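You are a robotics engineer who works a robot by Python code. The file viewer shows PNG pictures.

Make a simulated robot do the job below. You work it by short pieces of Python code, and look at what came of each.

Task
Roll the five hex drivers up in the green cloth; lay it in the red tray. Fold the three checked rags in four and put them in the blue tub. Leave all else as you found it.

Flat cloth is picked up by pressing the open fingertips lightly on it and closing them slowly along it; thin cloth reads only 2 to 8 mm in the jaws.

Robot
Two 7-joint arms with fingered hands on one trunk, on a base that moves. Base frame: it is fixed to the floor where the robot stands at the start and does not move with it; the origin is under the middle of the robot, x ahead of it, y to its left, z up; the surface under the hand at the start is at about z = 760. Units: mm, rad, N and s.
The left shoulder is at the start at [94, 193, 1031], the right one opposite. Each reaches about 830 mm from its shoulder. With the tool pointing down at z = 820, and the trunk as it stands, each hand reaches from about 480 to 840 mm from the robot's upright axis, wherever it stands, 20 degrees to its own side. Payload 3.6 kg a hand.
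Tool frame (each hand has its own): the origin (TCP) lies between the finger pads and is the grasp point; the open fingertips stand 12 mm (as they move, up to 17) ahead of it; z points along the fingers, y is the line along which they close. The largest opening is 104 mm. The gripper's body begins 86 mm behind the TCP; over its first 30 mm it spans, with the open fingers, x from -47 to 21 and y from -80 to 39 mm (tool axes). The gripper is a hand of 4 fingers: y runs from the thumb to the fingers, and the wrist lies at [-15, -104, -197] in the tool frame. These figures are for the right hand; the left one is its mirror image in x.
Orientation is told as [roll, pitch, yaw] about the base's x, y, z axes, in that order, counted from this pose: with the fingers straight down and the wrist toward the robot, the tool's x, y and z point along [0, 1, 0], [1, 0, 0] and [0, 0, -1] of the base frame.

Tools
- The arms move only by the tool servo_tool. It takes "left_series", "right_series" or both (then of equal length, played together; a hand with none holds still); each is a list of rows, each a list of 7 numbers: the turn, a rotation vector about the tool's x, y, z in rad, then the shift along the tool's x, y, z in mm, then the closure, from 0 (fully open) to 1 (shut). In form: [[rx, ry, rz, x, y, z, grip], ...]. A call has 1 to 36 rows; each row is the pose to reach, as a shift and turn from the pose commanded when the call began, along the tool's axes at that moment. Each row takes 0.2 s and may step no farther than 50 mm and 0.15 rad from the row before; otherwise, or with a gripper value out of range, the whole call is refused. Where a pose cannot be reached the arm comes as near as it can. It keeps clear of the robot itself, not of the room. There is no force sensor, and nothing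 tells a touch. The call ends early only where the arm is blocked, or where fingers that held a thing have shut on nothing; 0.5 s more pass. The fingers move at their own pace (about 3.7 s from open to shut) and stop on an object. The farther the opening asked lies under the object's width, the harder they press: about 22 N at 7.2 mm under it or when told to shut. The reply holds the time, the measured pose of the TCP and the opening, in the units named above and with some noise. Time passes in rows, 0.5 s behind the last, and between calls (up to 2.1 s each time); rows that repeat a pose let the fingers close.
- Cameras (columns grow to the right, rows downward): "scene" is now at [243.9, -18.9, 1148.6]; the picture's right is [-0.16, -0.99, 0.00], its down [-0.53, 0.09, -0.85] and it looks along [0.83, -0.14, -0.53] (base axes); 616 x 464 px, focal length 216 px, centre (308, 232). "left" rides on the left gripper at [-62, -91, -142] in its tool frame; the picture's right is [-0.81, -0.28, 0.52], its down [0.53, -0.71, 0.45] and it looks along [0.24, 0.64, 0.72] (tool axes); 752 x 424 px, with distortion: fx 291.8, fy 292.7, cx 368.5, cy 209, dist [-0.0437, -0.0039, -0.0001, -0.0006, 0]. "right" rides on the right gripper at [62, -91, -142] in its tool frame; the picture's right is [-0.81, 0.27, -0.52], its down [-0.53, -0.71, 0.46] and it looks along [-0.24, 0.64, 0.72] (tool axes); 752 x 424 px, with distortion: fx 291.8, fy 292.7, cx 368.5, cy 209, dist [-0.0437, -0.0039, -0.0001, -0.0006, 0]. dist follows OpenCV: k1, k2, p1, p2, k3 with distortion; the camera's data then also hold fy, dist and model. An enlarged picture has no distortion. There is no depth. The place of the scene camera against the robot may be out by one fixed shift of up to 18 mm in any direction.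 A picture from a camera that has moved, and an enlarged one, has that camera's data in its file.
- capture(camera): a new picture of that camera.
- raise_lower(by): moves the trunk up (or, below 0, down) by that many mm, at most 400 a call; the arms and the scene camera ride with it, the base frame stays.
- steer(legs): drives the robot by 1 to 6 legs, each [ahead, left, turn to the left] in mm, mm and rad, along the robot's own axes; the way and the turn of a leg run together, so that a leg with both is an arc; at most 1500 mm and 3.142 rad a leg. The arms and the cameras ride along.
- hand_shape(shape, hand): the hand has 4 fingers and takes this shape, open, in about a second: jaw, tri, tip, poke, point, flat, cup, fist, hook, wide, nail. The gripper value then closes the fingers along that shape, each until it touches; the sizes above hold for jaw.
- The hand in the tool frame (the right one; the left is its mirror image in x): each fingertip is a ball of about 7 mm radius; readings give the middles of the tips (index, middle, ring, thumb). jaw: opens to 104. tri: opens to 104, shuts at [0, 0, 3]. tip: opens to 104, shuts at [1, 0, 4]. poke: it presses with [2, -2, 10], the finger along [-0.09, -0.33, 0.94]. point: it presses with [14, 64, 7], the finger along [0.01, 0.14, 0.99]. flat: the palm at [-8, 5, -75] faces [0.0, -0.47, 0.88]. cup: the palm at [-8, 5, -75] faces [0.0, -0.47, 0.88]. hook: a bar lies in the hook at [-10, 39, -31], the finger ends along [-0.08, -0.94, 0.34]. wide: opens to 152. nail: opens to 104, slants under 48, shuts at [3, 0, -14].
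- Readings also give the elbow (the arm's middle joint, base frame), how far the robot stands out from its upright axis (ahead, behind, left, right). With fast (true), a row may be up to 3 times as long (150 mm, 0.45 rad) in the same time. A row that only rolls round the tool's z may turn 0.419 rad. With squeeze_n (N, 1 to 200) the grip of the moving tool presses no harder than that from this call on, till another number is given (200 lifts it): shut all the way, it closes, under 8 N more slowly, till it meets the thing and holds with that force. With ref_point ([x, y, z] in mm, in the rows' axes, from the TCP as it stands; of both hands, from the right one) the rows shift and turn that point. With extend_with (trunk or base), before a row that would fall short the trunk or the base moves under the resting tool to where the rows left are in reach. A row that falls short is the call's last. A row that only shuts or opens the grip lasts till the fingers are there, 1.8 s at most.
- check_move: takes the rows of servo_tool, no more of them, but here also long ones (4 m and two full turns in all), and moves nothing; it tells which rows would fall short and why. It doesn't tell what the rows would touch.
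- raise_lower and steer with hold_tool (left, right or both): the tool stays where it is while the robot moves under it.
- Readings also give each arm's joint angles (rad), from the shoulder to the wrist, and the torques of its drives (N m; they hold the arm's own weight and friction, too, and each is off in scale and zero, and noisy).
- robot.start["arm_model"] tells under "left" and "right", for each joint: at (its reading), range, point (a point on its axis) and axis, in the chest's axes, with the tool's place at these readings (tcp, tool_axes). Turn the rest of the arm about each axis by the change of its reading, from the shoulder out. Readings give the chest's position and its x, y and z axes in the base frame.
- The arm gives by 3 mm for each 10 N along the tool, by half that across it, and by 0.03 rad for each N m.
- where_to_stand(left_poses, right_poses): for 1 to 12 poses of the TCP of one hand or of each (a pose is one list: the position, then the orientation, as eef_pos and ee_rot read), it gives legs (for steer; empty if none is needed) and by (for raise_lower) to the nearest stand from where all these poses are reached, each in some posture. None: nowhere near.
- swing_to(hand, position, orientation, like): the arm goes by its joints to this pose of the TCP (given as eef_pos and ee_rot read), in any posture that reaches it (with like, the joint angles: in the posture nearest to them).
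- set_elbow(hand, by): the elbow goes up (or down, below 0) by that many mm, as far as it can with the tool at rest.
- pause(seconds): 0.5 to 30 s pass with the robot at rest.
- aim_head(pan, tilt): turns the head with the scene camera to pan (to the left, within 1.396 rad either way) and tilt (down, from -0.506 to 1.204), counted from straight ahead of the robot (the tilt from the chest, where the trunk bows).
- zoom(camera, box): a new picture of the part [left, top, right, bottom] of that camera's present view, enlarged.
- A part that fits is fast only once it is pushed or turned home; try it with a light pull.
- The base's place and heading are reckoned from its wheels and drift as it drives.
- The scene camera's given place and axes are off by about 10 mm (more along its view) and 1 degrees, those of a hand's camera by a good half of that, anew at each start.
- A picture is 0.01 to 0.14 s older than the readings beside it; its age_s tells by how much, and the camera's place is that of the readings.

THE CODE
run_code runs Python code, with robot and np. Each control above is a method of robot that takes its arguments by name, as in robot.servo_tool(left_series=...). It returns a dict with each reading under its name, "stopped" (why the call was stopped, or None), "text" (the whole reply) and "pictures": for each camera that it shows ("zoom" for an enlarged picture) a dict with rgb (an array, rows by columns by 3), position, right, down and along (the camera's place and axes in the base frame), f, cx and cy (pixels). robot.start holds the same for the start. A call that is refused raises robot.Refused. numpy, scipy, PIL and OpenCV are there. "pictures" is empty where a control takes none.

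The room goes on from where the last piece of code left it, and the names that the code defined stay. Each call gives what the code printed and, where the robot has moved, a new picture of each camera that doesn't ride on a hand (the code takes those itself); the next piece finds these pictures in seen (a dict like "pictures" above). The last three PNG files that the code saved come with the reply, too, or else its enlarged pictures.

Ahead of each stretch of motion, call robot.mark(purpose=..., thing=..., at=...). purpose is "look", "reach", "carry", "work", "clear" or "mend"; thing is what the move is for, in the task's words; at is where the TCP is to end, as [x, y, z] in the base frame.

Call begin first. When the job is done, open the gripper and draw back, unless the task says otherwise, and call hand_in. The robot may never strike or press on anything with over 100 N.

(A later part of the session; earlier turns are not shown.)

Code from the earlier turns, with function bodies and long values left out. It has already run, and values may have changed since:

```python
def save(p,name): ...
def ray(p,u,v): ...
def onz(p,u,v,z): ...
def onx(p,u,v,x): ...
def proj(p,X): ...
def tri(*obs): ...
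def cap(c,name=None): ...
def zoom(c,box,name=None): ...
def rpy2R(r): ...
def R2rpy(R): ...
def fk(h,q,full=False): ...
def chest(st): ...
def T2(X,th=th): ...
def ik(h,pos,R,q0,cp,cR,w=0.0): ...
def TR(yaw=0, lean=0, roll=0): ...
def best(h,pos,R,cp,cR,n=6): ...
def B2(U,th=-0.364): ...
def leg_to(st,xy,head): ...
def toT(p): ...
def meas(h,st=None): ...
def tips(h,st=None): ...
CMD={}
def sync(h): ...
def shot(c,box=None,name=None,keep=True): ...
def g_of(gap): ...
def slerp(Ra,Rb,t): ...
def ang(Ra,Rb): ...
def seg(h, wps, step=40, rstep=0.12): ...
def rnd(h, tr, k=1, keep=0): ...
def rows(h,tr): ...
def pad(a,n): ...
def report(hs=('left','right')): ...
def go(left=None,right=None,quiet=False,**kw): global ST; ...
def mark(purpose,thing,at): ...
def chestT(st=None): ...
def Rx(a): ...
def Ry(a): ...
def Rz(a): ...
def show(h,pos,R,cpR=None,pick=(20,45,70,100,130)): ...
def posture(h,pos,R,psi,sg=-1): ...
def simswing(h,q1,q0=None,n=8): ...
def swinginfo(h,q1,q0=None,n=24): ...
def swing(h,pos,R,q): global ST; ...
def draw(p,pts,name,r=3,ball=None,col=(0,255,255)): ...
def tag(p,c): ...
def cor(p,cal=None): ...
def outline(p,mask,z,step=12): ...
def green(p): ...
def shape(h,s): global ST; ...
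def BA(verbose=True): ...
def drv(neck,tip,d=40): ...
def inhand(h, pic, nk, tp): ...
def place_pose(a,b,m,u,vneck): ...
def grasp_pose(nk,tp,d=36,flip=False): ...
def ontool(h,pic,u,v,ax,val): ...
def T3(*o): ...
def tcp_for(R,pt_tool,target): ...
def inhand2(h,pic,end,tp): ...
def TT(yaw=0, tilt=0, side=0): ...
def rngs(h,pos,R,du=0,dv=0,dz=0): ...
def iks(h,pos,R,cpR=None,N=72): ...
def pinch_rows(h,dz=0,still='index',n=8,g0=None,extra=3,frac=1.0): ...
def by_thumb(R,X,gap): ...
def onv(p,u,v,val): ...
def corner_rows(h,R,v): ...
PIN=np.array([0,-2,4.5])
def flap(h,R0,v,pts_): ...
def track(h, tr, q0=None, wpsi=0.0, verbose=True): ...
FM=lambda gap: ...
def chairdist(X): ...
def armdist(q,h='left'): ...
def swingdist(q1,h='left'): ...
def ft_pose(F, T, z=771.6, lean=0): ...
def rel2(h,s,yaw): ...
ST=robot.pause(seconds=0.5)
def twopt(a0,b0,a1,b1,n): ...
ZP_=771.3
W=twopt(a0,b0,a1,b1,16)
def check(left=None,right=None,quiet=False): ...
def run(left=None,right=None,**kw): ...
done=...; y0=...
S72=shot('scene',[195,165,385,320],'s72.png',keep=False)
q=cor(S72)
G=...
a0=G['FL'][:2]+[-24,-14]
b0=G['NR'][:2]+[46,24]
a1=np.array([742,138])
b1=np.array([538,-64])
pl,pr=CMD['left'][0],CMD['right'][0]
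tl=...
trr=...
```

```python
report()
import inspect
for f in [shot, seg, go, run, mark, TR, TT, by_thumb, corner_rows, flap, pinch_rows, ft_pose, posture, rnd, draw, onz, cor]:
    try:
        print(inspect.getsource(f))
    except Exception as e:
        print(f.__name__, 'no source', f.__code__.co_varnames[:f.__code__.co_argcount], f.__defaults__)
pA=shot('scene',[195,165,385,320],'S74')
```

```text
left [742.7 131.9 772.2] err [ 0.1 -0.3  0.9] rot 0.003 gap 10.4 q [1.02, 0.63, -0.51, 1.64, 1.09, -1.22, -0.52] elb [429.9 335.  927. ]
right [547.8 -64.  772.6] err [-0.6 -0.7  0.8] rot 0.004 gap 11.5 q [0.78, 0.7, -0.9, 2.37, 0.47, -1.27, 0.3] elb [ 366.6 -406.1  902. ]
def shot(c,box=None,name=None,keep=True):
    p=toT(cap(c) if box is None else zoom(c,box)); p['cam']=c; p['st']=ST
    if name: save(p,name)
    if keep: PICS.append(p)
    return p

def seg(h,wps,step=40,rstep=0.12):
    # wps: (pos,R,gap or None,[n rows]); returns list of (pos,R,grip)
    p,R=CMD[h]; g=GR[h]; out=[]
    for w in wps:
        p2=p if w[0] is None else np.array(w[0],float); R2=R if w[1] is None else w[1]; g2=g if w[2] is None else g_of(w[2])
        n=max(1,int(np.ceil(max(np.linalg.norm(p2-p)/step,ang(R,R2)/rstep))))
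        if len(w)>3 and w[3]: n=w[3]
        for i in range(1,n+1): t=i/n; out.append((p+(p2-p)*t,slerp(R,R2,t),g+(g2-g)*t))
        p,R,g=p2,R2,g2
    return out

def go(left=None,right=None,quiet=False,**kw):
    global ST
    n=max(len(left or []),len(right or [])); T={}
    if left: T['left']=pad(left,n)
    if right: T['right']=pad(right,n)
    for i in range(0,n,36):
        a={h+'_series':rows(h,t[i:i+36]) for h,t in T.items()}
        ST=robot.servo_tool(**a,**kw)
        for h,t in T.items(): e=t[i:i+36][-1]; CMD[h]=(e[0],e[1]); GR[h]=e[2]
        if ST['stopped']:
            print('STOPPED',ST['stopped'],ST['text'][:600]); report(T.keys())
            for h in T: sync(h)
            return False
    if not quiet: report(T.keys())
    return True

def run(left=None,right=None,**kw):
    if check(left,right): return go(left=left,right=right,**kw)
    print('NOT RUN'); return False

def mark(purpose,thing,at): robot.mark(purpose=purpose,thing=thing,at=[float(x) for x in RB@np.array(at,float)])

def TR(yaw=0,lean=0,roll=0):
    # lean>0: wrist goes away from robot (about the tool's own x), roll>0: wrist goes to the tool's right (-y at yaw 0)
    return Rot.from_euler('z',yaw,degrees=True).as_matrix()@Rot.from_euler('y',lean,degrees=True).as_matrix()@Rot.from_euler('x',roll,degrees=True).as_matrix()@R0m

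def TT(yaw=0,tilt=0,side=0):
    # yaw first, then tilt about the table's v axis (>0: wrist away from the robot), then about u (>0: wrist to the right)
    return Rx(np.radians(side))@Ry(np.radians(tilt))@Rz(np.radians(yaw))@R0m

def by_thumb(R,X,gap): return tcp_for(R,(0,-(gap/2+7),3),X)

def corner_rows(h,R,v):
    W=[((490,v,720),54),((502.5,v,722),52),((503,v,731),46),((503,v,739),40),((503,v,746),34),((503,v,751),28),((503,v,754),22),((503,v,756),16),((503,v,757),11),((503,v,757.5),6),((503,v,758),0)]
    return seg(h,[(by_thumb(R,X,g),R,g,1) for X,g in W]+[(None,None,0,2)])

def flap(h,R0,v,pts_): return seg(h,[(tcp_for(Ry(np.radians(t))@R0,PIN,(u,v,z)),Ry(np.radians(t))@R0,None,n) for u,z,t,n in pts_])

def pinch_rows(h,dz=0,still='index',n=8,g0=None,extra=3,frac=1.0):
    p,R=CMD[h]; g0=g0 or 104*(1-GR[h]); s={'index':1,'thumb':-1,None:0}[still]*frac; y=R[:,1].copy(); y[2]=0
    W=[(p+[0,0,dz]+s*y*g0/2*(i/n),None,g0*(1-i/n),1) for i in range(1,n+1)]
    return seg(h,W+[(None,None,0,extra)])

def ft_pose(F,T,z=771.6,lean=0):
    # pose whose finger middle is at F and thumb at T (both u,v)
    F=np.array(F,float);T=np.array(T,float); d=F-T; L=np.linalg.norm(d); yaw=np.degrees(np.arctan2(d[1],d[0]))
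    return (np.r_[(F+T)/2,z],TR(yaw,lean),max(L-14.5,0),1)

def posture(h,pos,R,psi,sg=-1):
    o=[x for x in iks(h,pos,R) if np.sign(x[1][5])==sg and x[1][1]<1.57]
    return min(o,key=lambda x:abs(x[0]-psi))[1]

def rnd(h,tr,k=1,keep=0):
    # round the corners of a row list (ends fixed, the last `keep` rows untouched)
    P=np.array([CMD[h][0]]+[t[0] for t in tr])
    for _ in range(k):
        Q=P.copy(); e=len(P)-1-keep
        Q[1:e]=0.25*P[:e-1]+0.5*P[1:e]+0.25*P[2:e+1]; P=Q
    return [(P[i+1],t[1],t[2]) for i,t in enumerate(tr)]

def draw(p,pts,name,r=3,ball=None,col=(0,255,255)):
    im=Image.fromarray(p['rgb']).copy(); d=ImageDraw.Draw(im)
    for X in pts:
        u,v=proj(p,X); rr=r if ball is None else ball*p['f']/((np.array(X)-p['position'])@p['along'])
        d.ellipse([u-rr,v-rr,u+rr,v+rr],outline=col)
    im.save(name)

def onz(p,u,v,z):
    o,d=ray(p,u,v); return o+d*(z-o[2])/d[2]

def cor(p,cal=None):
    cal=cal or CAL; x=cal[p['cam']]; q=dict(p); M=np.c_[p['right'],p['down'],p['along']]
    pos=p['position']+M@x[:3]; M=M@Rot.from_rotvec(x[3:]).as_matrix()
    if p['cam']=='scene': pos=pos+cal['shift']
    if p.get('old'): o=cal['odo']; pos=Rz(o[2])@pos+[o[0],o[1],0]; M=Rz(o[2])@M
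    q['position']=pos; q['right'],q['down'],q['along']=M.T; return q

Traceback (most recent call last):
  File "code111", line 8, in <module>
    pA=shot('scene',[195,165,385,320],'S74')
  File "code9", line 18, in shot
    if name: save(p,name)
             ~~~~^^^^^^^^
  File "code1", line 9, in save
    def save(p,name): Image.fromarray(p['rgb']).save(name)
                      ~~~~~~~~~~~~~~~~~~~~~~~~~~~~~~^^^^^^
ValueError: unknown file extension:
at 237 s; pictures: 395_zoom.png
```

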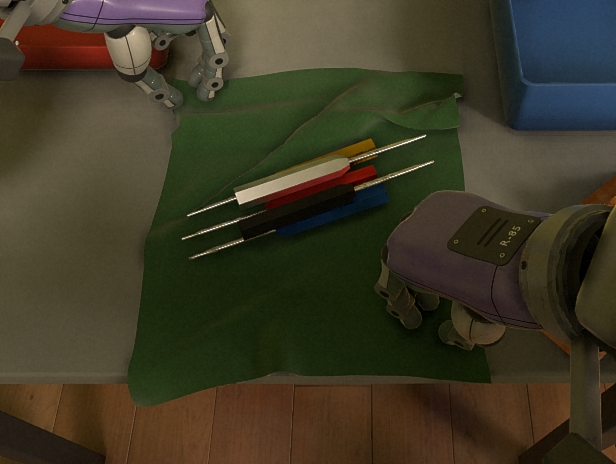

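```python
pA=shot('scene',[235,190,345,270],'S74.png',keep=False)
pL=shot('left',None,'L74.png',keep=False)
pR=shot('right',None,'R74.png',keep=False)
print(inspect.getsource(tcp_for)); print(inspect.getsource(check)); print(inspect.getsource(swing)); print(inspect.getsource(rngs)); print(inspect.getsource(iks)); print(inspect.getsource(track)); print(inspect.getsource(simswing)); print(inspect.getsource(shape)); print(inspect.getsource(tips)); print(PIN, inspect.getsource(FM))
```

```text
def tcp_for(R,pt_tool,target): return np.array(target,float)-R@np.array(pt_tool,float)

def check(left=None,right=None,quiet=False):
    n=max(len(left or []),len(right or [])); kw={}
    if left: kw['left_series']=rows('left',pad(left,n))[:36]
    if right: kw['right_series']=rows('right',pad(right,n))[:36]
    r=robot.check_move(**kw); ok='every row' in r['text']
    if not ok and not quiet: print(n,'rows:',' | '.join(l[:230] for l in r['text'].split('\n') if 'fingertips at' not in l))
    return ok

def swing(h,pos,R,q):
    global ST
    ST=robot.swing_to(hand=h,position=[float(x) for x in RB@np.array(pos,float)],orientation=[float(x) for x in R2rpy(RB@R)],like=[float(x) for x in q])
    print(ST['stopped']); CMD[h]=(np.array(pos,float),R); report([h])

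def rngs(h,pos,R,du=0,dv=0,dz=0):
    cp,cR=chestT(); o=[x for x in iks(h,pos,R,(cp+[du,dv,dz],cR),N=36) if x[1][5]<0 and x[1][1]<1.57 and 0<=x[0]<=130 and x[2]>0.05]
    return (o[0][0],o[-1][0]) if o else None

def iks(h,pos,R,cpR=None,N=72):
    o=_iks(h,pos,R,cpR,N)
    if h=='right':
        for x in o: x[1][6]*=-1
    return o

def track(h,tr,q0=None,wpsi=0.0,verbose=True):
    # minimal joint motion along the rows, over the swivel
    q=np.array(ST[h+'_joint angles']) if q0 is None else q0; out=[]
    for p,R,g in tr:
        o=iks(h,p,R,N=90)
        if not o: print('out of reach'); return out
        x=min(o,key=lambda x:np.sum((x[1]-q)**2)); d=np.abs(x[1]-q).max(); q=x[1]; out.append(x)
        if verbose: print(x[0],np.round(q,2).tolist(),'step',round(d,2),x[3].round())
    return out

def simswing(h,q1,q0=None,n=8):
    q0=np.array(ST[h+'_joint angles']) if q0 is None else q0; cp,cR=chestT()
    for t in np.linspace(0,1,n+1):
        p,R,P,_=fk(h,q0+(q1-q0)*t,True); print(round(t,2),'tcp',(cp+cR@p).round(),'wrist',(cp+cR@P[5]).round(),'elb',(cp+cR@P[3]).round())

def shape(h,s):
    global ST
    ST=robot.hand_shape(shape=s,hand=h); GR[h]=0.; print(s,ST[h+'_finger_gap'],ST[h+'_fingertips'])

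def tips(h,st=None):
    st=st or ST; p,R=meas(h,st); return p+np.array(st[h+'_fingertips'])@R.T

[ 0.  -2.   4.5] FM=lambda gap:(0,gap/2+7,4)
at 237 s; pictures: S74.png, L74.png, R74.png
```

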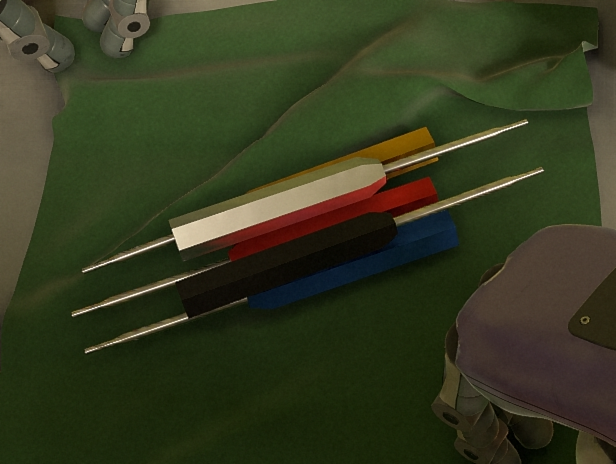

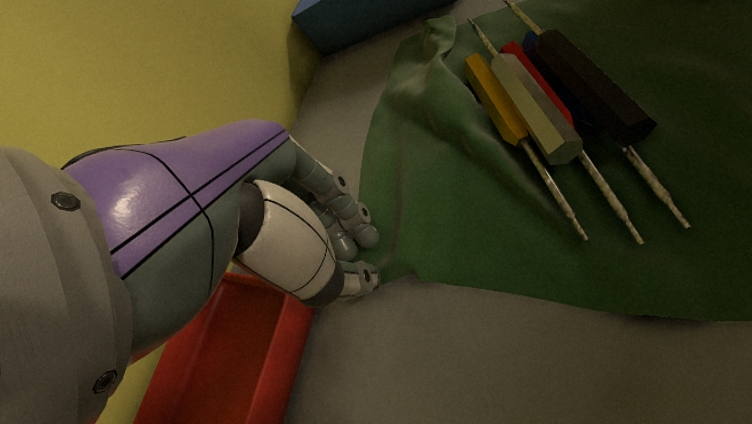

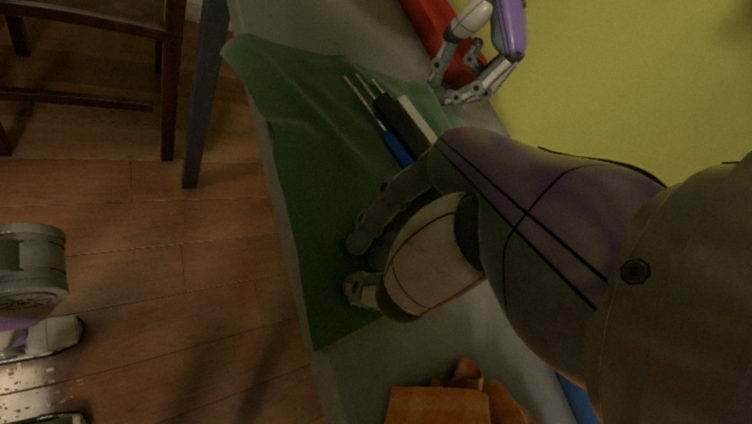

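```python
A=cor(pA); L=cor(pL)
for n,a,l in [('yel tip',(83,271),(586,239)),('red tip',(72,314),(642,243)),('blue tip',(86,351),(689,227)),('white tip',(527,122),(471,19))]:
    print(n,T3((pA,*a),(pL,*l)), onz(A,*a,769).round(1))
for n,a,z in [('yel butt',(433,143),770),('red butt',(436,191),770),('blue butt',(454,230),770),('white butt',(174,239),781),('black butt',(183,299),781),('white tip',(527,122),781),('black tip',(543,169),781)]:
    print(n,onz(A,*a,z).round(1))
pB=shot('scene',[195,165,385,320],'S75.png',keep=False); B=cor(pB)
for a in [(128,385),(135,405),(145,250),(158,200),(176,130),(178,80),(230,73),(340,68),(464,74),(458,100),(459,128),(464,190),(491,382),(400,377),(300,375),(200,388)]:
    print(a,onz(B,*a,762).round())
```

```text
yel tip (array([628. , 113.9, 769.6]), [0.3, 0.3]) [628.  114.2 769. ]
red tip (array([608.9, 115.3, 770. ]), [0.3, 0.3]) [609.2 115.8 769. ]
blue tip (array([593.3, 108. , 769.6]), [0.0, 0.0]) [593.6 108.2 769. ]
white tip (array([691.6, -61.8, 779.9]), [0.8, 0.8]) [700.2 -63.1 769. ]
yel butt [688.7 -23.5 770. ]
red butt [665.2 -24.7 770. ]
blue butt [646.8 -31.9 770. ]
white butt [635.9  77.  781. ]
black butt [609.8  70.9 781. ]
white tip [691.7 -61.9 781. ]
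black tip [668.8 -67.4 781. ]
(128, 385) [506. 138. 762.]
(135, 405) [493. 131. 762.]
(145, 250) [603. 144. 762.]
(158, 200) [645. 141. 762.]
(176, 130) [710. 137. 762.]
(178, 80) [762. 143. 762.]
(230, 73) [770. 100. 762.]
(340, 68) [776.   6. 762.]
(464, 74) [769. -99. 762.]
(458, 100) [741. -92. 762.]
(459, 128) [713. -91. 762.]
(464, 190) [655. -92. 762.]
(491, 382) [510. -99. 762.]
(400, 377) [513. -40. 762.]
(300, 375) [513.  26. 762.]
(200, 388) [504.  90. 762.]
at 237 s; pictures: S75.png
```

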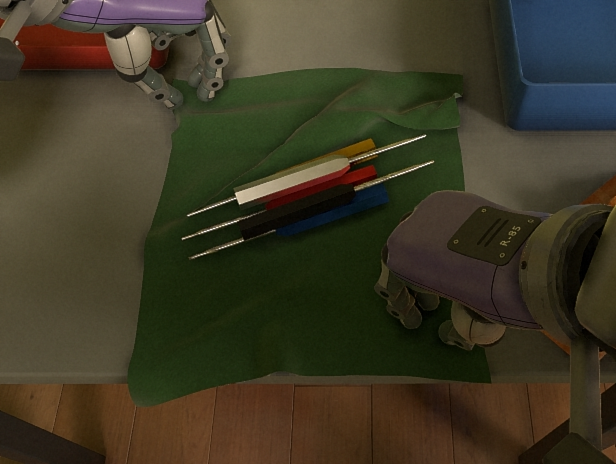

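```python
print(ST['right_fingertips'])
for yaw,P in [(22,(649.8,17.6,775.3)),(0,(622,14,777))]: print(yaw,rngs('right',np.array(P),TR(yaw)))
tr=seg('right',[((552,-60,800),TR(46),24,1),((585,-35,818),TR(38),46,1),((620,-6,820),TR(30),62,1),((645,14,816),TR(24),72,1),((649.8,17.6,800),TR(22),75,1),((649.8,17.6,785),TR(22),75,1),((649.8,17.6,775.5),TR(22),75,1)])
tr=seg('right',[((549,-63,790),TR(49),18,1),((558,-56,808),TR(46),26,1),((578,-40,818),TR(41),34,1),((600,-22,821),TR(36),42,1),((620,-6,821),TR(31),50,1),((636,7,820),TR(27),58,1),((645,14,817),TR(24),65,1),((649,17,813),TR(22.5),71,1),((649.8,17.6,808),TR(22),75,1),((649.8,17.6,802),TR(22),75,1)])
mark('mend','five hex drivers',(649.8,17.6,775.5))
run(right=tr)
pR=shot('right',None,'R75.png',keep=False); pL=shot('left',None,'L75.png',keep=False)
print(tips('right').round(1))
```

```text
[[8.7, 12.1, 4.3], [-8.7, 11.7, 3.7], [-25.7, -7.0, -55.9], [-0.6, -13.8, 3.6]]
22 (0, 130)
0 (0, 130)
right [649.7  17.8 802.2] err [-0.1  0.2  0.2] rot 0.004 gap 73.3 q [1.02, 0.23, -0.94, 2.04, 0.17, -1.6, 0.67] elb [ 443.8 -271.8  878. ]
[[687.6  42.7 798.1]
 [693.6  26.7 798.6]
 [653.1  -8.6 858.1]
 [607.4   0.4 799. ]]
at 240 s; pictures: scene, R75.png, L75.png
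```

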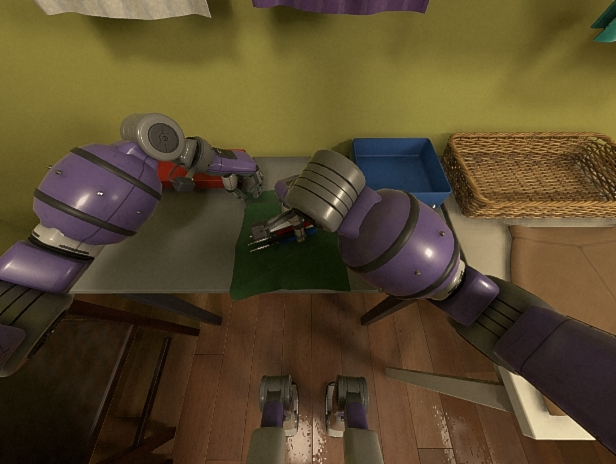

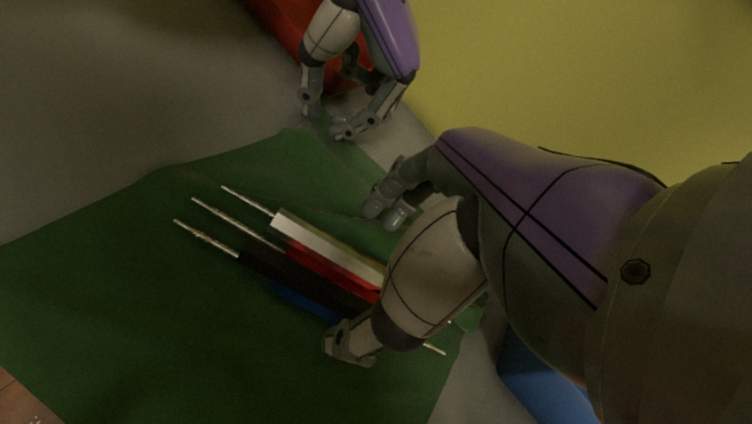

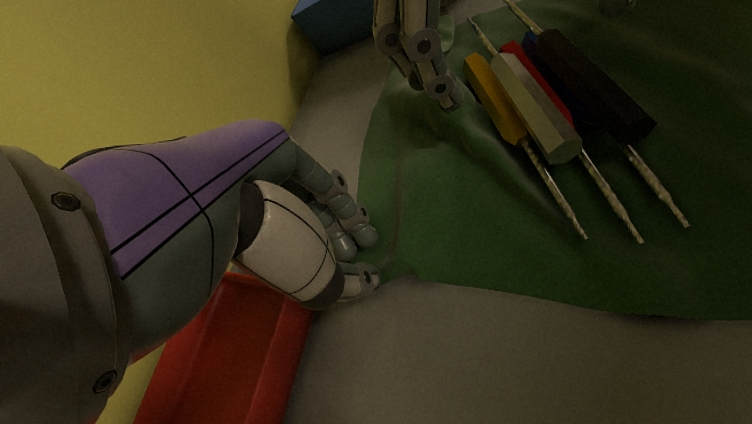

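```python
tr=seg('right',[((649.8,17.6,787),None,None,1),((649.8,17.6,775.5),None,None,1),(None,None,68,1),(None,None,62,1),(None,None,56,1),(None,None,50,1),(None,None,44,1)])
run(right=tr,squeeze_n=5)
pR=shot('right',None,'R76.png',keep=False); pL=shot('left',[380,0,752,270],'L76.png',keep=False)
print(tips('right').round(1))
```

```text
right [649.1  17.2 776. ] err [-0.7 -0.4  0.5] rot 0.004 gap 44.8 q [0.98, 0.25, -0.96, 2.0, 0.14, -1.52, 0.67] elb [ 432.6 -276.1  872. ]
[[673.8  37.1 772.3]
 [679.8  20.1 771.9]
 [652.2  -8.3 833.6]
 [621.3   6.1 773.2]]
at 244 s; pictures: scene, R76.png, L76.png
```

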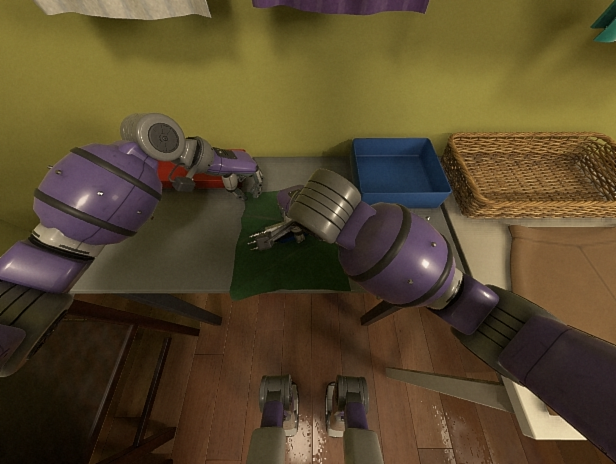

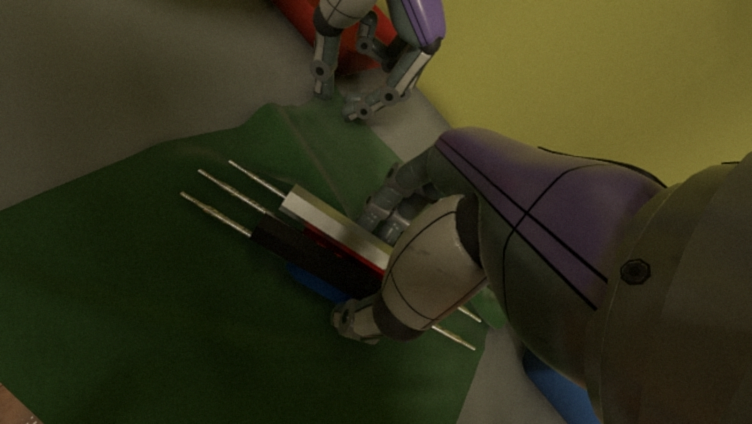

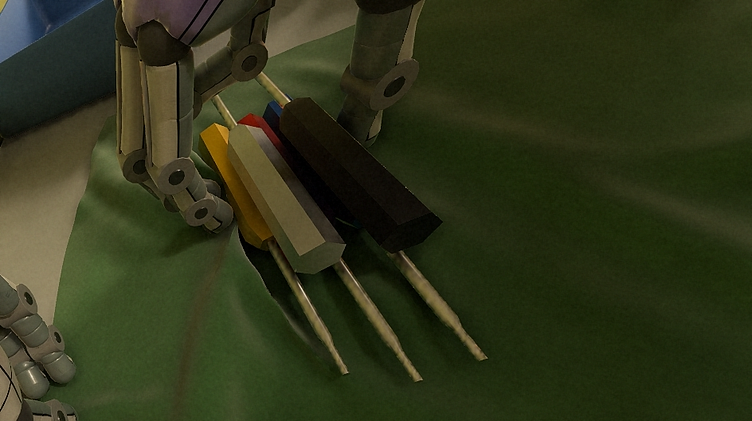

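```python
p1=shot('right',[160,60,500,360],'R77.png',keep=False); p2=shot('left',[250,130,500,330],'L77.png',keep=False); p3=shot('scene',[215,170,345,270],'S77.png',keep=False)
print(tips('left').round(1))
```

```text
[[742.4 117.2 767.8]
 [756.2 127.  767.8]
 [759.  151.8 827.3]
 [735.2 141.7 769.2]]
at 244 s; pictures: R77.png, L77.png, S77.png
```

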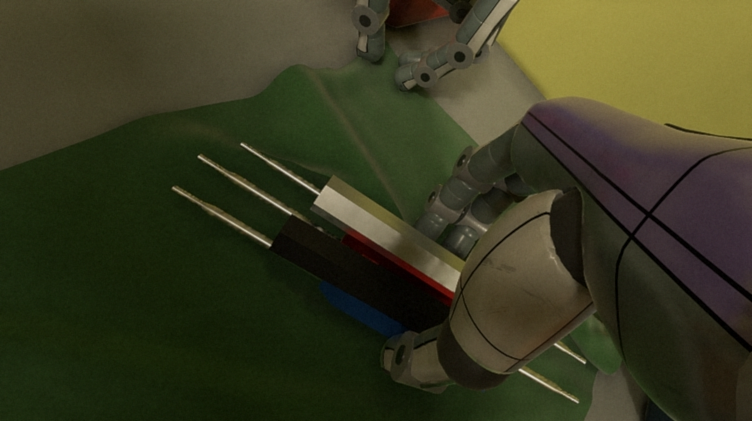

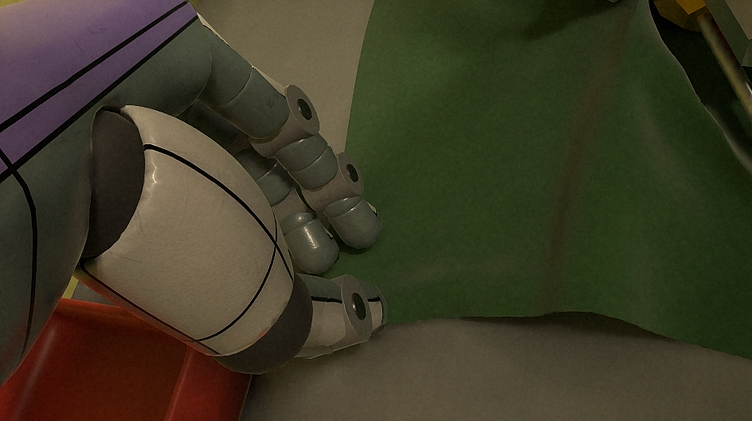

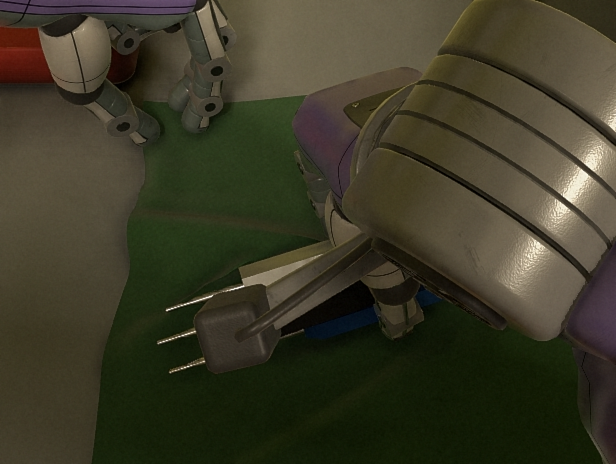

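```python
C=cor(p3)
for a in [(145,143),(130,250),(105,340),(93,460),(165,102),(230,101),(305,96)]: print(a,onz(C,*a,762).round())
for n,a,b in [('yel',(166,310),(241,144)),('red',(158,343),(198,156)),('blue',(169,372),(173,187))]: print(n,T3((p3,*a),(p1,*b)))
Lz=pL
for n,a,b in [('white butt',(318,257),(325,197)),('black butt',(412,236),(283,236))]: print(n,T3((Lz,*a),(p1,*b)))
print(onz(cor(p1),585,362,783),onz(cor(p1),578,402,783))
```

```text
(145, 143) [733. 143. 762.]
(130, 250) [666. 140. 762.]
(105, 340) [616. 144. 762.]
(93, 460) [556. 139. 762.]
(165, 102) [761. 137. 762.]
(230, 101) [762. 101. 762.]
(305, 96) [766.  60. 762.]
yel (array([633.6, 118.5, 758.6]), [0.3, 0.3])
red (array([613.2, 118. , 763.7]), [0.3, 0.3])
blue (array([599.1, 111. , 761.9]), [0.4, 0.4])
white butt (array([634.9,  73.4, 780.3]), [0.2, 0.2])
black butt (array([610. ,  69.2, 780.7]), [0.9, 0.9])
[685.1 -60.8 783. ] [665.3 -65.1 783. ]
at 244 s; pictures: none, as the robot has not moved
```

```python
mark('mend','five hex drivers',(622,14,776))
tr=seg('right',[((646,17.2,777),TR(19),None,1),((626,14.5,777),TR(3),None,5),((622,14,776),TR(0),None,1)])
run(right=tr)
p1=shot('right',None,'R78.png',keep=False); p2=shot('left',[380,0,752,330],'L78.png',keep=False); p3=shot('scene',[195,165,385,320],'S78.png',keep=False)
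```

```text
right [621.1  13.7 776.9] err [-0.9 -0.3  0.9] rot 0.003 gap 42.9 q [0.88, 0.14, -1.0, 2.04, -0.17, -1.76, 0.97] elb [ 406.8 -242.   856. ]
at 246 s; pictures: scene, R78.png, L78.png, S78.png
```

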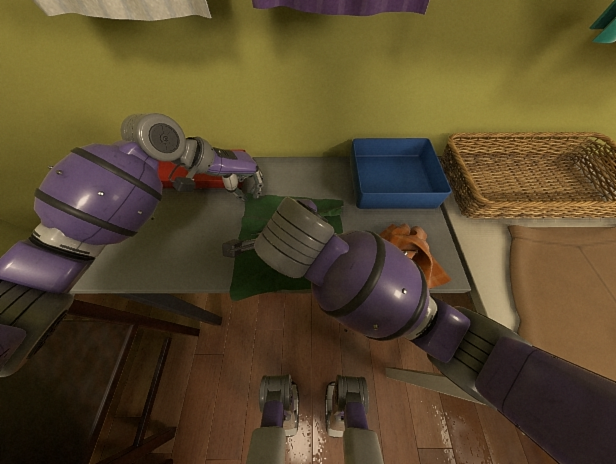

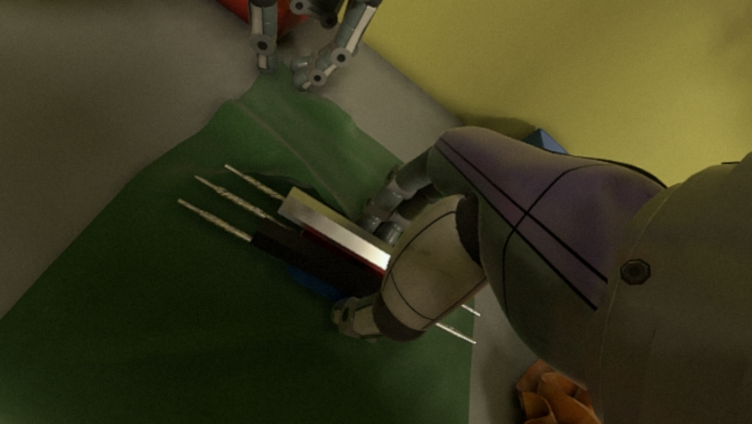

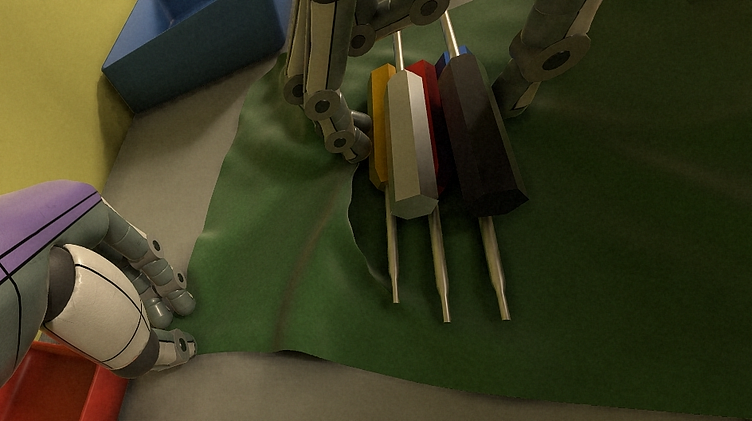

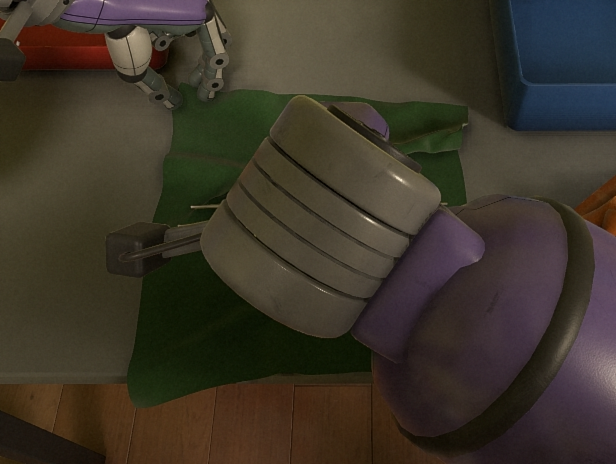

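```python
mark('reach','green cloth',(560,-70,788))
tR=seg('right',[(None,None,50,1),(None,None,56,1),((622,14,777),None,62,1),((622,14,786),None,66,1),((621,13,802),TR(2),66,1),((616,6,818),TR(8),62,1),((606,-10,824),TR(14),55,1),((594,-28,823),TR(20.5),48,1),((582,-45,817),TR(27),41,1),((572,-58,810),TR(33),34,1),((565,-66,802),TR(39),27,1),((561,-69,794),TR(43),21,1),((560,-70,788),TR(45),16,1)])
tL=seg('left',[(None,None,None,4),((740,132,786),TR(-55),14,1),((725,133,802),TR(-54),14,1),((695,134,812),TR(-52),16,1),((660,134,815),TR(-50),16,1),((625,132,813),TR(-48),16,1),((595,127,807),TR(-47),16,1),((573,121,800),TR(-46),16,1),((561,117,793),TR(-45),16,1),((557,116,788),TR(-45),16,1)])
o=track('left',tL[4::2]); o=track('right',tR[4::2])
print(check(tL,tR))
```

```text
50 [1.05, 0.66, -0.53, 1.68, 1.12, -1.23, -0.48] step 0.04 [432. 343. 936.]
54 [0.95, 0.78, -0.49, 1.93, 1.09, -1.24, -0.29] step 0.26 [401. 371. 943.]
58 [0.7, 0.88, -0.39, 2.22, 0.99, -1.22, -0.08] step 0.29 [346. 395. 944.]
62 [0.52, 0.94, -0.37, 2.39, 0.84, -1.15, 0.06] step 0.19 [308. 407. 950.]
62 [0.44, 0.93, -0.38, 2.42, 0.76, -1.13, 0.09] step 0.08 [293. 405. 946.]
26 [0.93, 0.14, -1.0, 2.09, -0.12, -1.83, 0.94] step 0.07 [ 420. -242.  862.]
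30 [0.93, 0.26, -0.94, 2.26, 0.05, -1.8, 0.78] step 0.17 [ 421. -280.  868.]
38 [0.89, 0.47, -0.9, 2.39, 0.25, -1.64, 0.66] step 0.22 [ 402. -345.  880.]
46 [0.84, 0.64, -0.88, 2.42, 0.41, -1.43, 0.5] step 0.2 [ 384. -392.  899.]
50 [0.84, 0.7, -0.9, 2.39, 0.47, -1.32, 0.41] step 0.12 [ 379. -408.  909.]
True
at 246 s; pictures: scene
```

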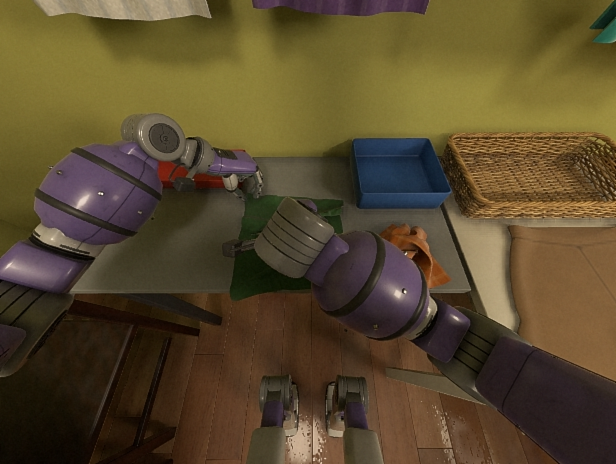

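```python
go(left=tL,right=tR)
p1=shot('right',None,'R79.png',keep=False); p2=shot('left',None,'L79.png',keep=False); p3=shot('scene',[195,165,385,320],'S79.png',keep=False)
```

```text
left [556.6 115.6 788.4] err [-0.4 -0.4  0.4] rot 0.004 gap 14.4 q [0.42, 0.88, -0.34, 2.43, 0.76, -1.18, 0.05] elb [287.7 396.4 935. ]
right [559.6 -70.1 788.2] err [-0.4 -0.1  0.2] rot 0.004 gap 17.0 q [0.8, 0.68, -0.85, 2.4, 0.47, -1.34, 0.37] elb [ 371.5 -402.1  901. ]
at 250 s; pictures: scene, R79.png, L79.png, S79.png
```

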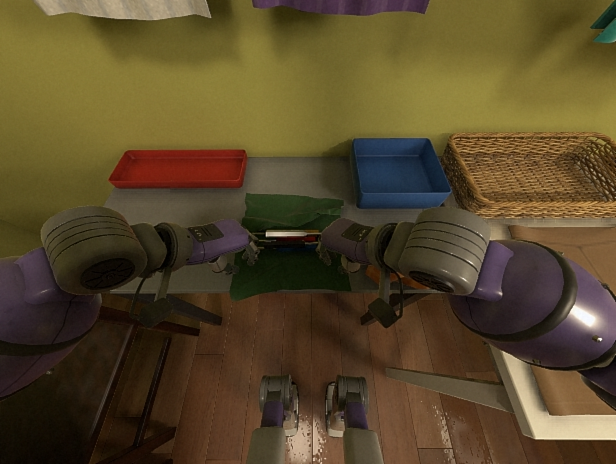

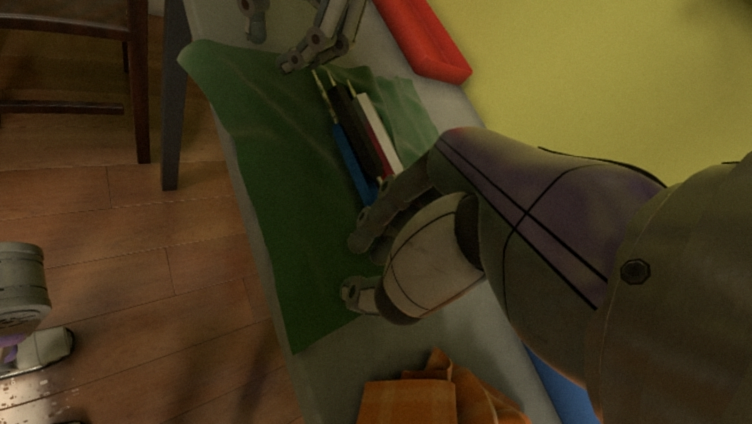

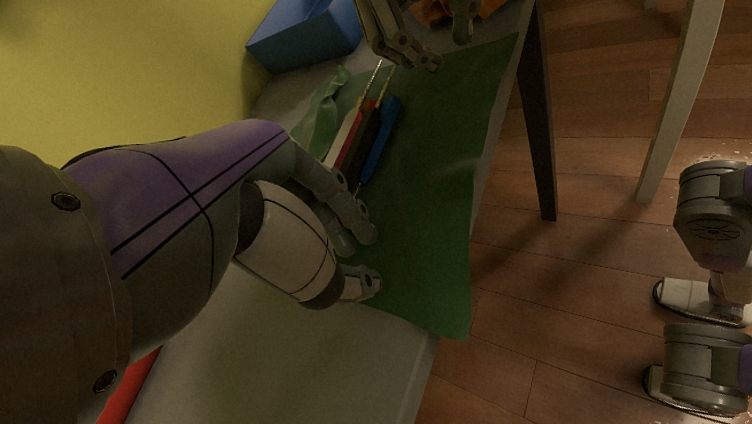

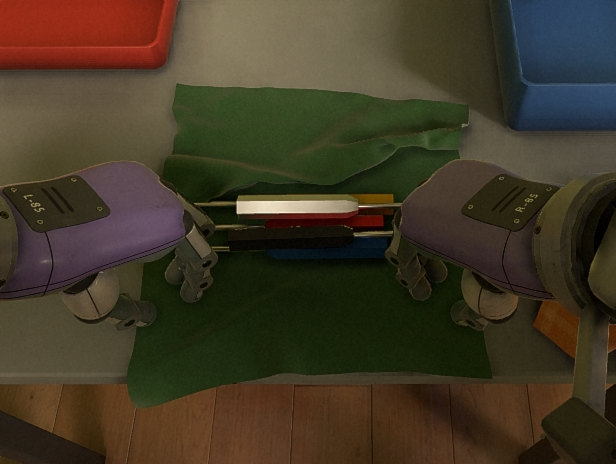

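```python
C=cor(p3)
pz=shot('scene',[235,195,345,275],'S80.png',keep=False)
for n,a,z in [('blue near',(330,260),765),('yellow far',(375,194),777),('white',(300,206),783),('black',(300,237),783),('red butt',(382,221),772),('blue butt',(388,249),770),('yel butt',(393,201),770)]: print(n,onz(C,*a,z).round())
for a in [(128,385),(135,407),(170,398),(200,388),(260,378),(300,374),(400,373),(491,378),(482,330),(178,85),(300,91),(468,105),(462,150)]: print(a,onz(C,*a,761.5).round())
print(T3((p1,293,352),(p2,517,34)),T3((p1,178,60),(p2,466,338)))
print(tips('left').round(),tips('right').round())
```

```text
blue near [595.   9. 765.]
yellow far [643. -24. 777.]
white [629.  30. 783.]
black [604.  29. 783.]
red butt [623. -29. 772.]
blue butt [601. -33. 770.]
yel butt [641. -37. 770.]
(128, 385) [506. 138. 762.]
(135, 407) [492. 131. 762.]
(170, 398) [498. 109. 762.]
(200, 388) [505.  90. 762.]
(260, 378) [512.  52. 762.]
(300, 374) [514.  26. 762.]
(400, 373) [515. -40. 762.]
(491, 378) [ 513. -100.  762.]
(482, 330) [545. -96. 762.]
(178, 85) [757. 143. 762.]
(300, 91) [751.  39. 762.]
(468, 105) [ 737. -100.  762.]
(462, 150) [692. -93. 762.]
(array([512.1, -97.5, 764.2]), [0.2, 0.2]) (array([496.4, 134.4, 740.4]), [0.2, 0.2])
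[[561.  99. 784.]
 [574. 111. 784.]
 [570. 138. 844.]
 [545. 126. 786.]] [[564. -55. 784.]
 [576. -65. 784.]
 [572. -93. 843.]
 [547. -81. 785.]]
at 250 s; pictures: S80.png
```

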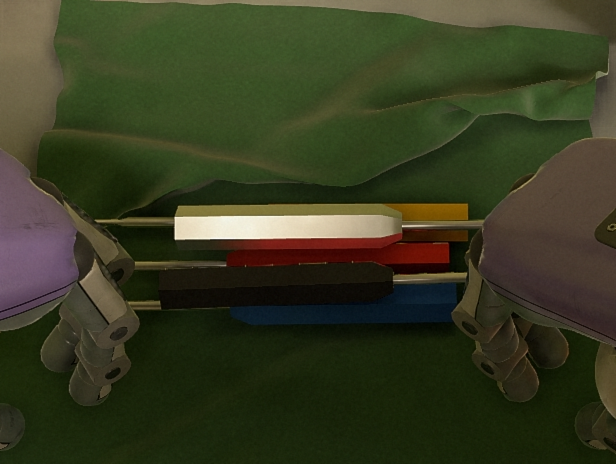

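```python
mark('work','green cloth',(533,-69,771.2))
tR=seg('right',[((560,-70,777),None,None,1),((560,-70,771.1),None,None,1),(None,None,None,1),((533,-69,771.1),None,None,4)])
tL=seg('left',[((557,116,777),None,None,1),((557,116,771.1),None,None,1),(None,None,None,1),((547,117,771.1),None,None,4)])
run(tL,tR)
p1=shot('right',None,'R81.png',keep=False); p2=shot('left',None,'L81.png',keep=False); p3=shot('scene',[195,165,385,320],'S81.png',keep=False)
```

```text
left [547.1 116.8 772.3] err [ 0.1 -0.2  1.2] rot 0.003 gap 17.8 q [0.35, 0.89, -0.34, 2.42, 0.72, -1.11, 0.04] elb [273.4 397.4 937. ]
right [533.9 -69.2 772.5] err [ 0.9 -0.2  1.4] rot 0.005 gap 18.1 q [0.7, 0.7, -0.88, 2.43, 0.36, -1.3, 0.39] elb [ 347.3 -406.   897. ]
at 252 s; pictures: scene, R81.png, L81.png, S81.png
```

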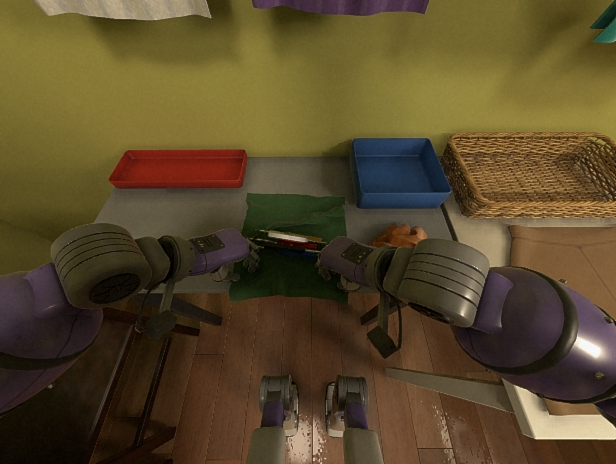

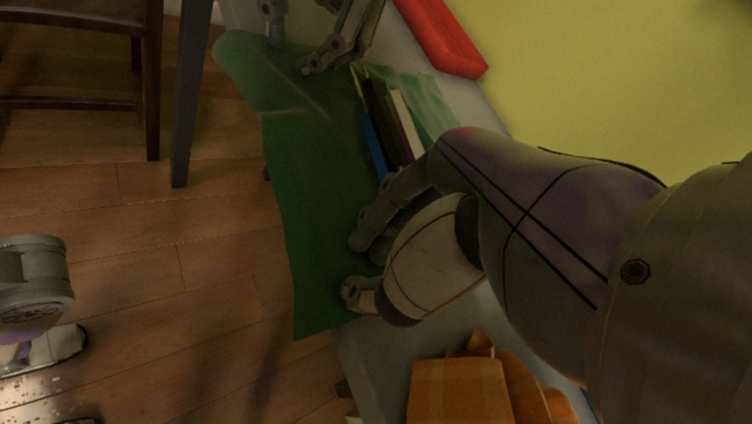

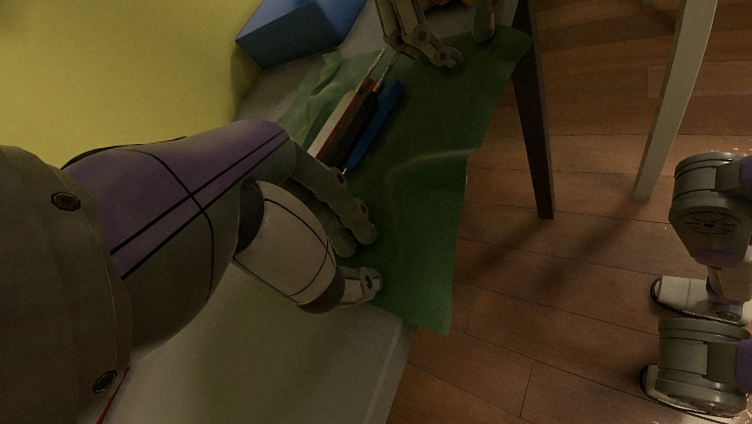

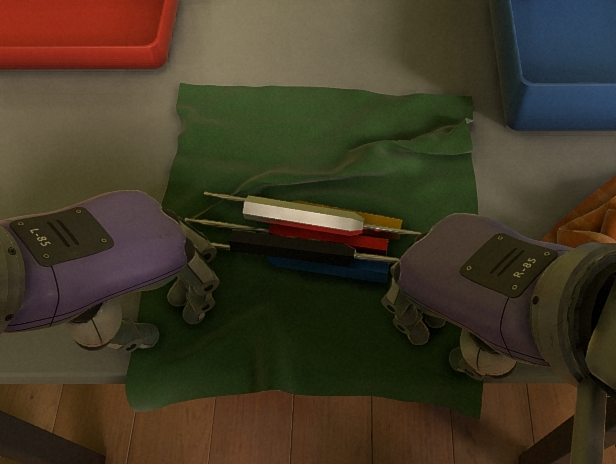

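```python
C=cor(p3)
print(T3((p1,295,339),(p2,532,38)),T3((p3,481,418),(p1,295,339)),T3((p3,135,411),(p2,448,334)))
for a in [(482,384),(127,384),(290,391),(400,398),(200,398)]: print(a,onz(C,*a,760).round())
for n,a,z in [('blue near',(330,276),765),('blue butt',(388,270),770),('blue taper',(270,262),770),('yellow butt',(402,222),770),('yel tip',(205,193),768),('red tip',(185,220),768),('red butt',(388,245),770),('white butt',(246,207),782),('white tip',(420,233),782),('black butt',(232,243),782),('black sh',(395,259),782)]: print(n,onz(C,*a,z).round())
RL=TR(-45,-53); RR=TR(45,-53)
def round_rows(h,v):
    s=1 if h=='left' else -1; R=RL if h=='left' else RR; p=CMD[h][0]; e=by_thumb(R,(472,v,720),54)
    W=[((p[0]-3,p[1],784),-4,20),((p[0]-14,p[1],794),-10.5,25),((508,p[1],798),-17,31),((492,e[1],796),-23.5,37),((482,e[1],789),-30,43),((477,e[1],779),-36.5,48),((477,e[1],768),-43,52),((480,e[1],757),-49,54),(e,-53,54)]
    return seg(h,[(X,TR(-45*s,l),g,1) for X,l,g in W])
tL=round_rows('left',125); tR=round_rows('right',-80)
o=track('left',tL); qL=o[-1][1]; o=track('right',tR); qR=o[-1][1]
print(check(tL,tR))
```

```text
(array([490.2, -91.4, 746. ]), [0.9, 0.9]) (array([488.6, -92.1, 750.3]), [1.1, 1.1]) (array([493.3, 137.2, 740.7]), [0.7, 0.7])
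(482, 384) [509. -94. 760.]
(127, 384) [507. 139. 760.]
(290, 391) [503.  32. 760.]
(400, 398) [500. -40. 760.]
(200, 398) [499.  90. 760.]
blue near [582.   8. 765.]
blue butt [585. -33. 770.]
blue taper [591.  50. 770.]
yellow butt [623. -43. 770.]
yel tip [648. 104. 768.]
red tip [625. 116. 768.]
red butt [604. -33. 770.]
white butt [628.  69. 782.]
white tip [608. -55. 782.]
black butt [600.  76. 782.]
black sh [588. -37. 782.]
62 [0.25, 0.9, -0.25, 2.45, 0.74, -1.03, 0.01] step 0.1 [256. 402. 944.]
66 [0.05, 0.91, -0.11, 2.5, 0.76, -0.86, -0.06] step 0.2 [219. 405. 956.]
out of reach
46 [0.65, 0.72, -0.84, 2.48, 0.33, -1.25, 0.38] step 0.06 [ 333. -414.  899.]
out of reach
9 rows: left hand would fall short: row 3 (row 3: joint 4 at its end (1 is at the shoulder); short by 15.0 mm and 0.052 rad; another posture of the arm reaches the last pose; with extend_with the robot looks for a place from which the row | right hand would fall short: row 2, 3, 4, 5, 6 (row 2: joint 4 at its end (1 is at the shoulder); short by 9.0 mm and 0.052 rad; another posture of the arm reaches the last pose; with extend_with the robot looks for a place from w
False
at 252 s; pictures: scene
```

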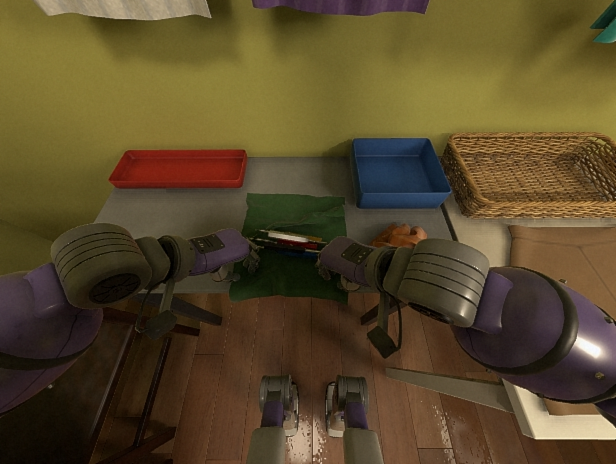

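```python
def round_rows(h,v):
    s=1 if h=='left' else -1; R=RL if h=='left' else RR; p=CMD[h][0]; e=by_thumb(R,(472,v,720),54)
    W=[((p[0],p[1],779),-5,19,46),((p[0]-1,p[1],784),-12,21,48),((p[0]-6,p[1],787),-19,24,50),((p[0]-16,p[1],789),-26,28,51),((506,p[1],789),-33,34,51),((490,e[1],786),-40,40,50),((479,e[1],777),-46,46,48),((477,e[1],764),-50,52,46),((480,e[1],754),-52.5,54,45),(e,-53,54,45)]
    return seg(h,[(X,TR(-y*s,l),g,1) for X,l,g,y in W])
tL=round_rows('left',125); tR=round_rows('right',-80)
o=track('left',tL); qL=o[-1][1]; o=track('right',tR); qR=o[-1][1]
print(check(tL,tR)); print(chestT()[0])
```

```text
66 [0.27, 0.95, -0.29, 2.43, 0.74, -0.95, 0.02] step 0.16 [262. 412. 955.]
74 [0.14, 1.03, -0.23, 2.41, 0.81, -0.71, -0.06] step 0.24 [246. 425. 977.]
86 [0.02, 1.14, -0.21, 2.38, 0.87, -0.42, -0.13] step 0.29 [ 242.  442. 1009.]
98 [-0.1, 1.22, -0.21, 2.35, 0.97, -0.14, -0.27] step 0.28 [ 240.  453. 1035.]
114 [-0.26, 1.3, -0.23, 2.32, 0.84, 0.16, -0.21] step 0.31 [ 238.  460. 1058.]
122 [-0.28, 1.26, -0.32, 2.26, 0.71, 0.37, -0.18] step 0.2 [ 226.  456. 1050.]
130 [-0.23, 1.21, -0.46, 2.17, 0.67, 0.55, -0.21] step 0.19 [ 219.  450. 1037.]
130 [-0.2, 1.12, -0.5, 2.07, 0.56, 0.64, -0.15] step 0.11 [ 204.  437. 1015.]
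130 [-0.13, 1.08, -0.58, 2.0, 0.55, 0.72, -0.15] step 0.08 [ 205.  430. 1001.]
126 [-0.12, 1.05, -0.55, 1.97, 0.49, 0.71, -0.09] step 0.06 [201. 424. 992.]
50 [0.68, 0.77, -0.89, 2.46, 0.34, -1.17, 0.41] step 0.13 [ 340. -424.  909.]
54 [0.59, 0.84, -0.85, 2.47, 0.29, -0.96, 0.38] step 0.21 [ 317. -442.  921.]
58 [0.46, 0.9, -0.79, 2.47, 0.25, -0.74, 0.35] step 0.23 [ 291. -455.  932.]
62 [0.31, 0.94, -0.72, 2.45, 0.16, -0.51, 0.35] step 0.23 [ 263. -464.  943.]
62 [0.11, 0.9, -0.59, 2.41, 0.16, -0.29, 0.23] step 0.22 [ 222. -457.  944.]
62 [-0.06, 0.84, -0.52, 2.35, 0.2, -0.06, 0.07] step 0.23 [ 184. -445.  945.]
62 [-0.15, 0.76, -0.49, 2.25, 0.04, 0.15, 0.15] step 0.21 [ 157. -429.  943.]
58 [-0.18, 0.68, -0.47, 2.15, -0.04, 0.29, 0.18] step 0.15 [ 142. -410.  934.]
54 [-0.17, 0.62, -0.45, 2.08, -0.11, 0.39, 0.22] step 0.09 [ 136. -395.  926.]
54 [-0.14, 0.62, -0.47, 2.04, -0.07, 0.4, 0.2] step 0.03 [ 142. -395.  922.]
True
[ 265.6  -30.8 1152.9]
at 252 s; pictures: scene
```

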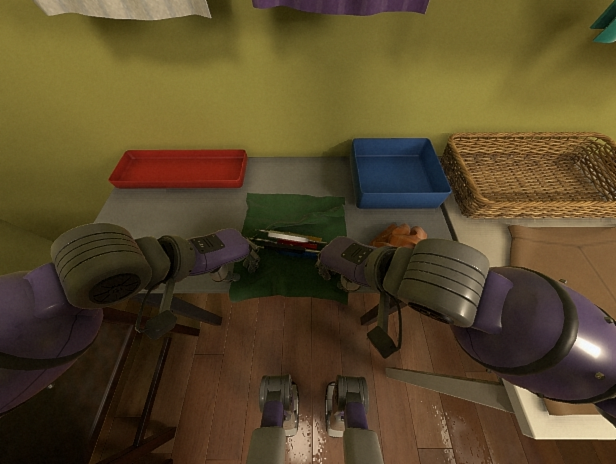

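```python
mark('reach','green cloth',tL[-1][0])
go(left=tL,right=tR)
p1=shot('right',None,'R82.png',keep=False); p2=shot('left',None,'L82.png',keep=False); p3=shot('scene',[195,185,385,340],'S82.png',keep=False)
print(tips('left').round(),tips('right').round())
```

```text
left [485.  111.7 748.5] err [ 0.2 -0.5 -0.5] rot 0.004 gap 52.2 q [-0.04, 1.09, -0.66, 1.96, 0.58, 0.75, -0.16] elb [216.6 431.4 996. ]
right [485.2 -67.6 748.8] err [ 0.4 -0.4 -0.2] rot 0.007 gap 52.9 q [-0.16, 0.6, -0.44, 2.05, -0.18, 0.4, 0.29] elb [ 136.4 -388.9  921. ]
[[495.  89. 774.]
 [507. 100. 773.]
 [469. 164. 776.]
 [472. 125. 718.]] [[ 496.  -45.  773.]
 [ 509.  -56.  774.]
 [ 469. -119.  777.]
 [ 473.  -81.  719.]]
at 254 s; pictures: scene, R82.png, L82.png, S82.png
```

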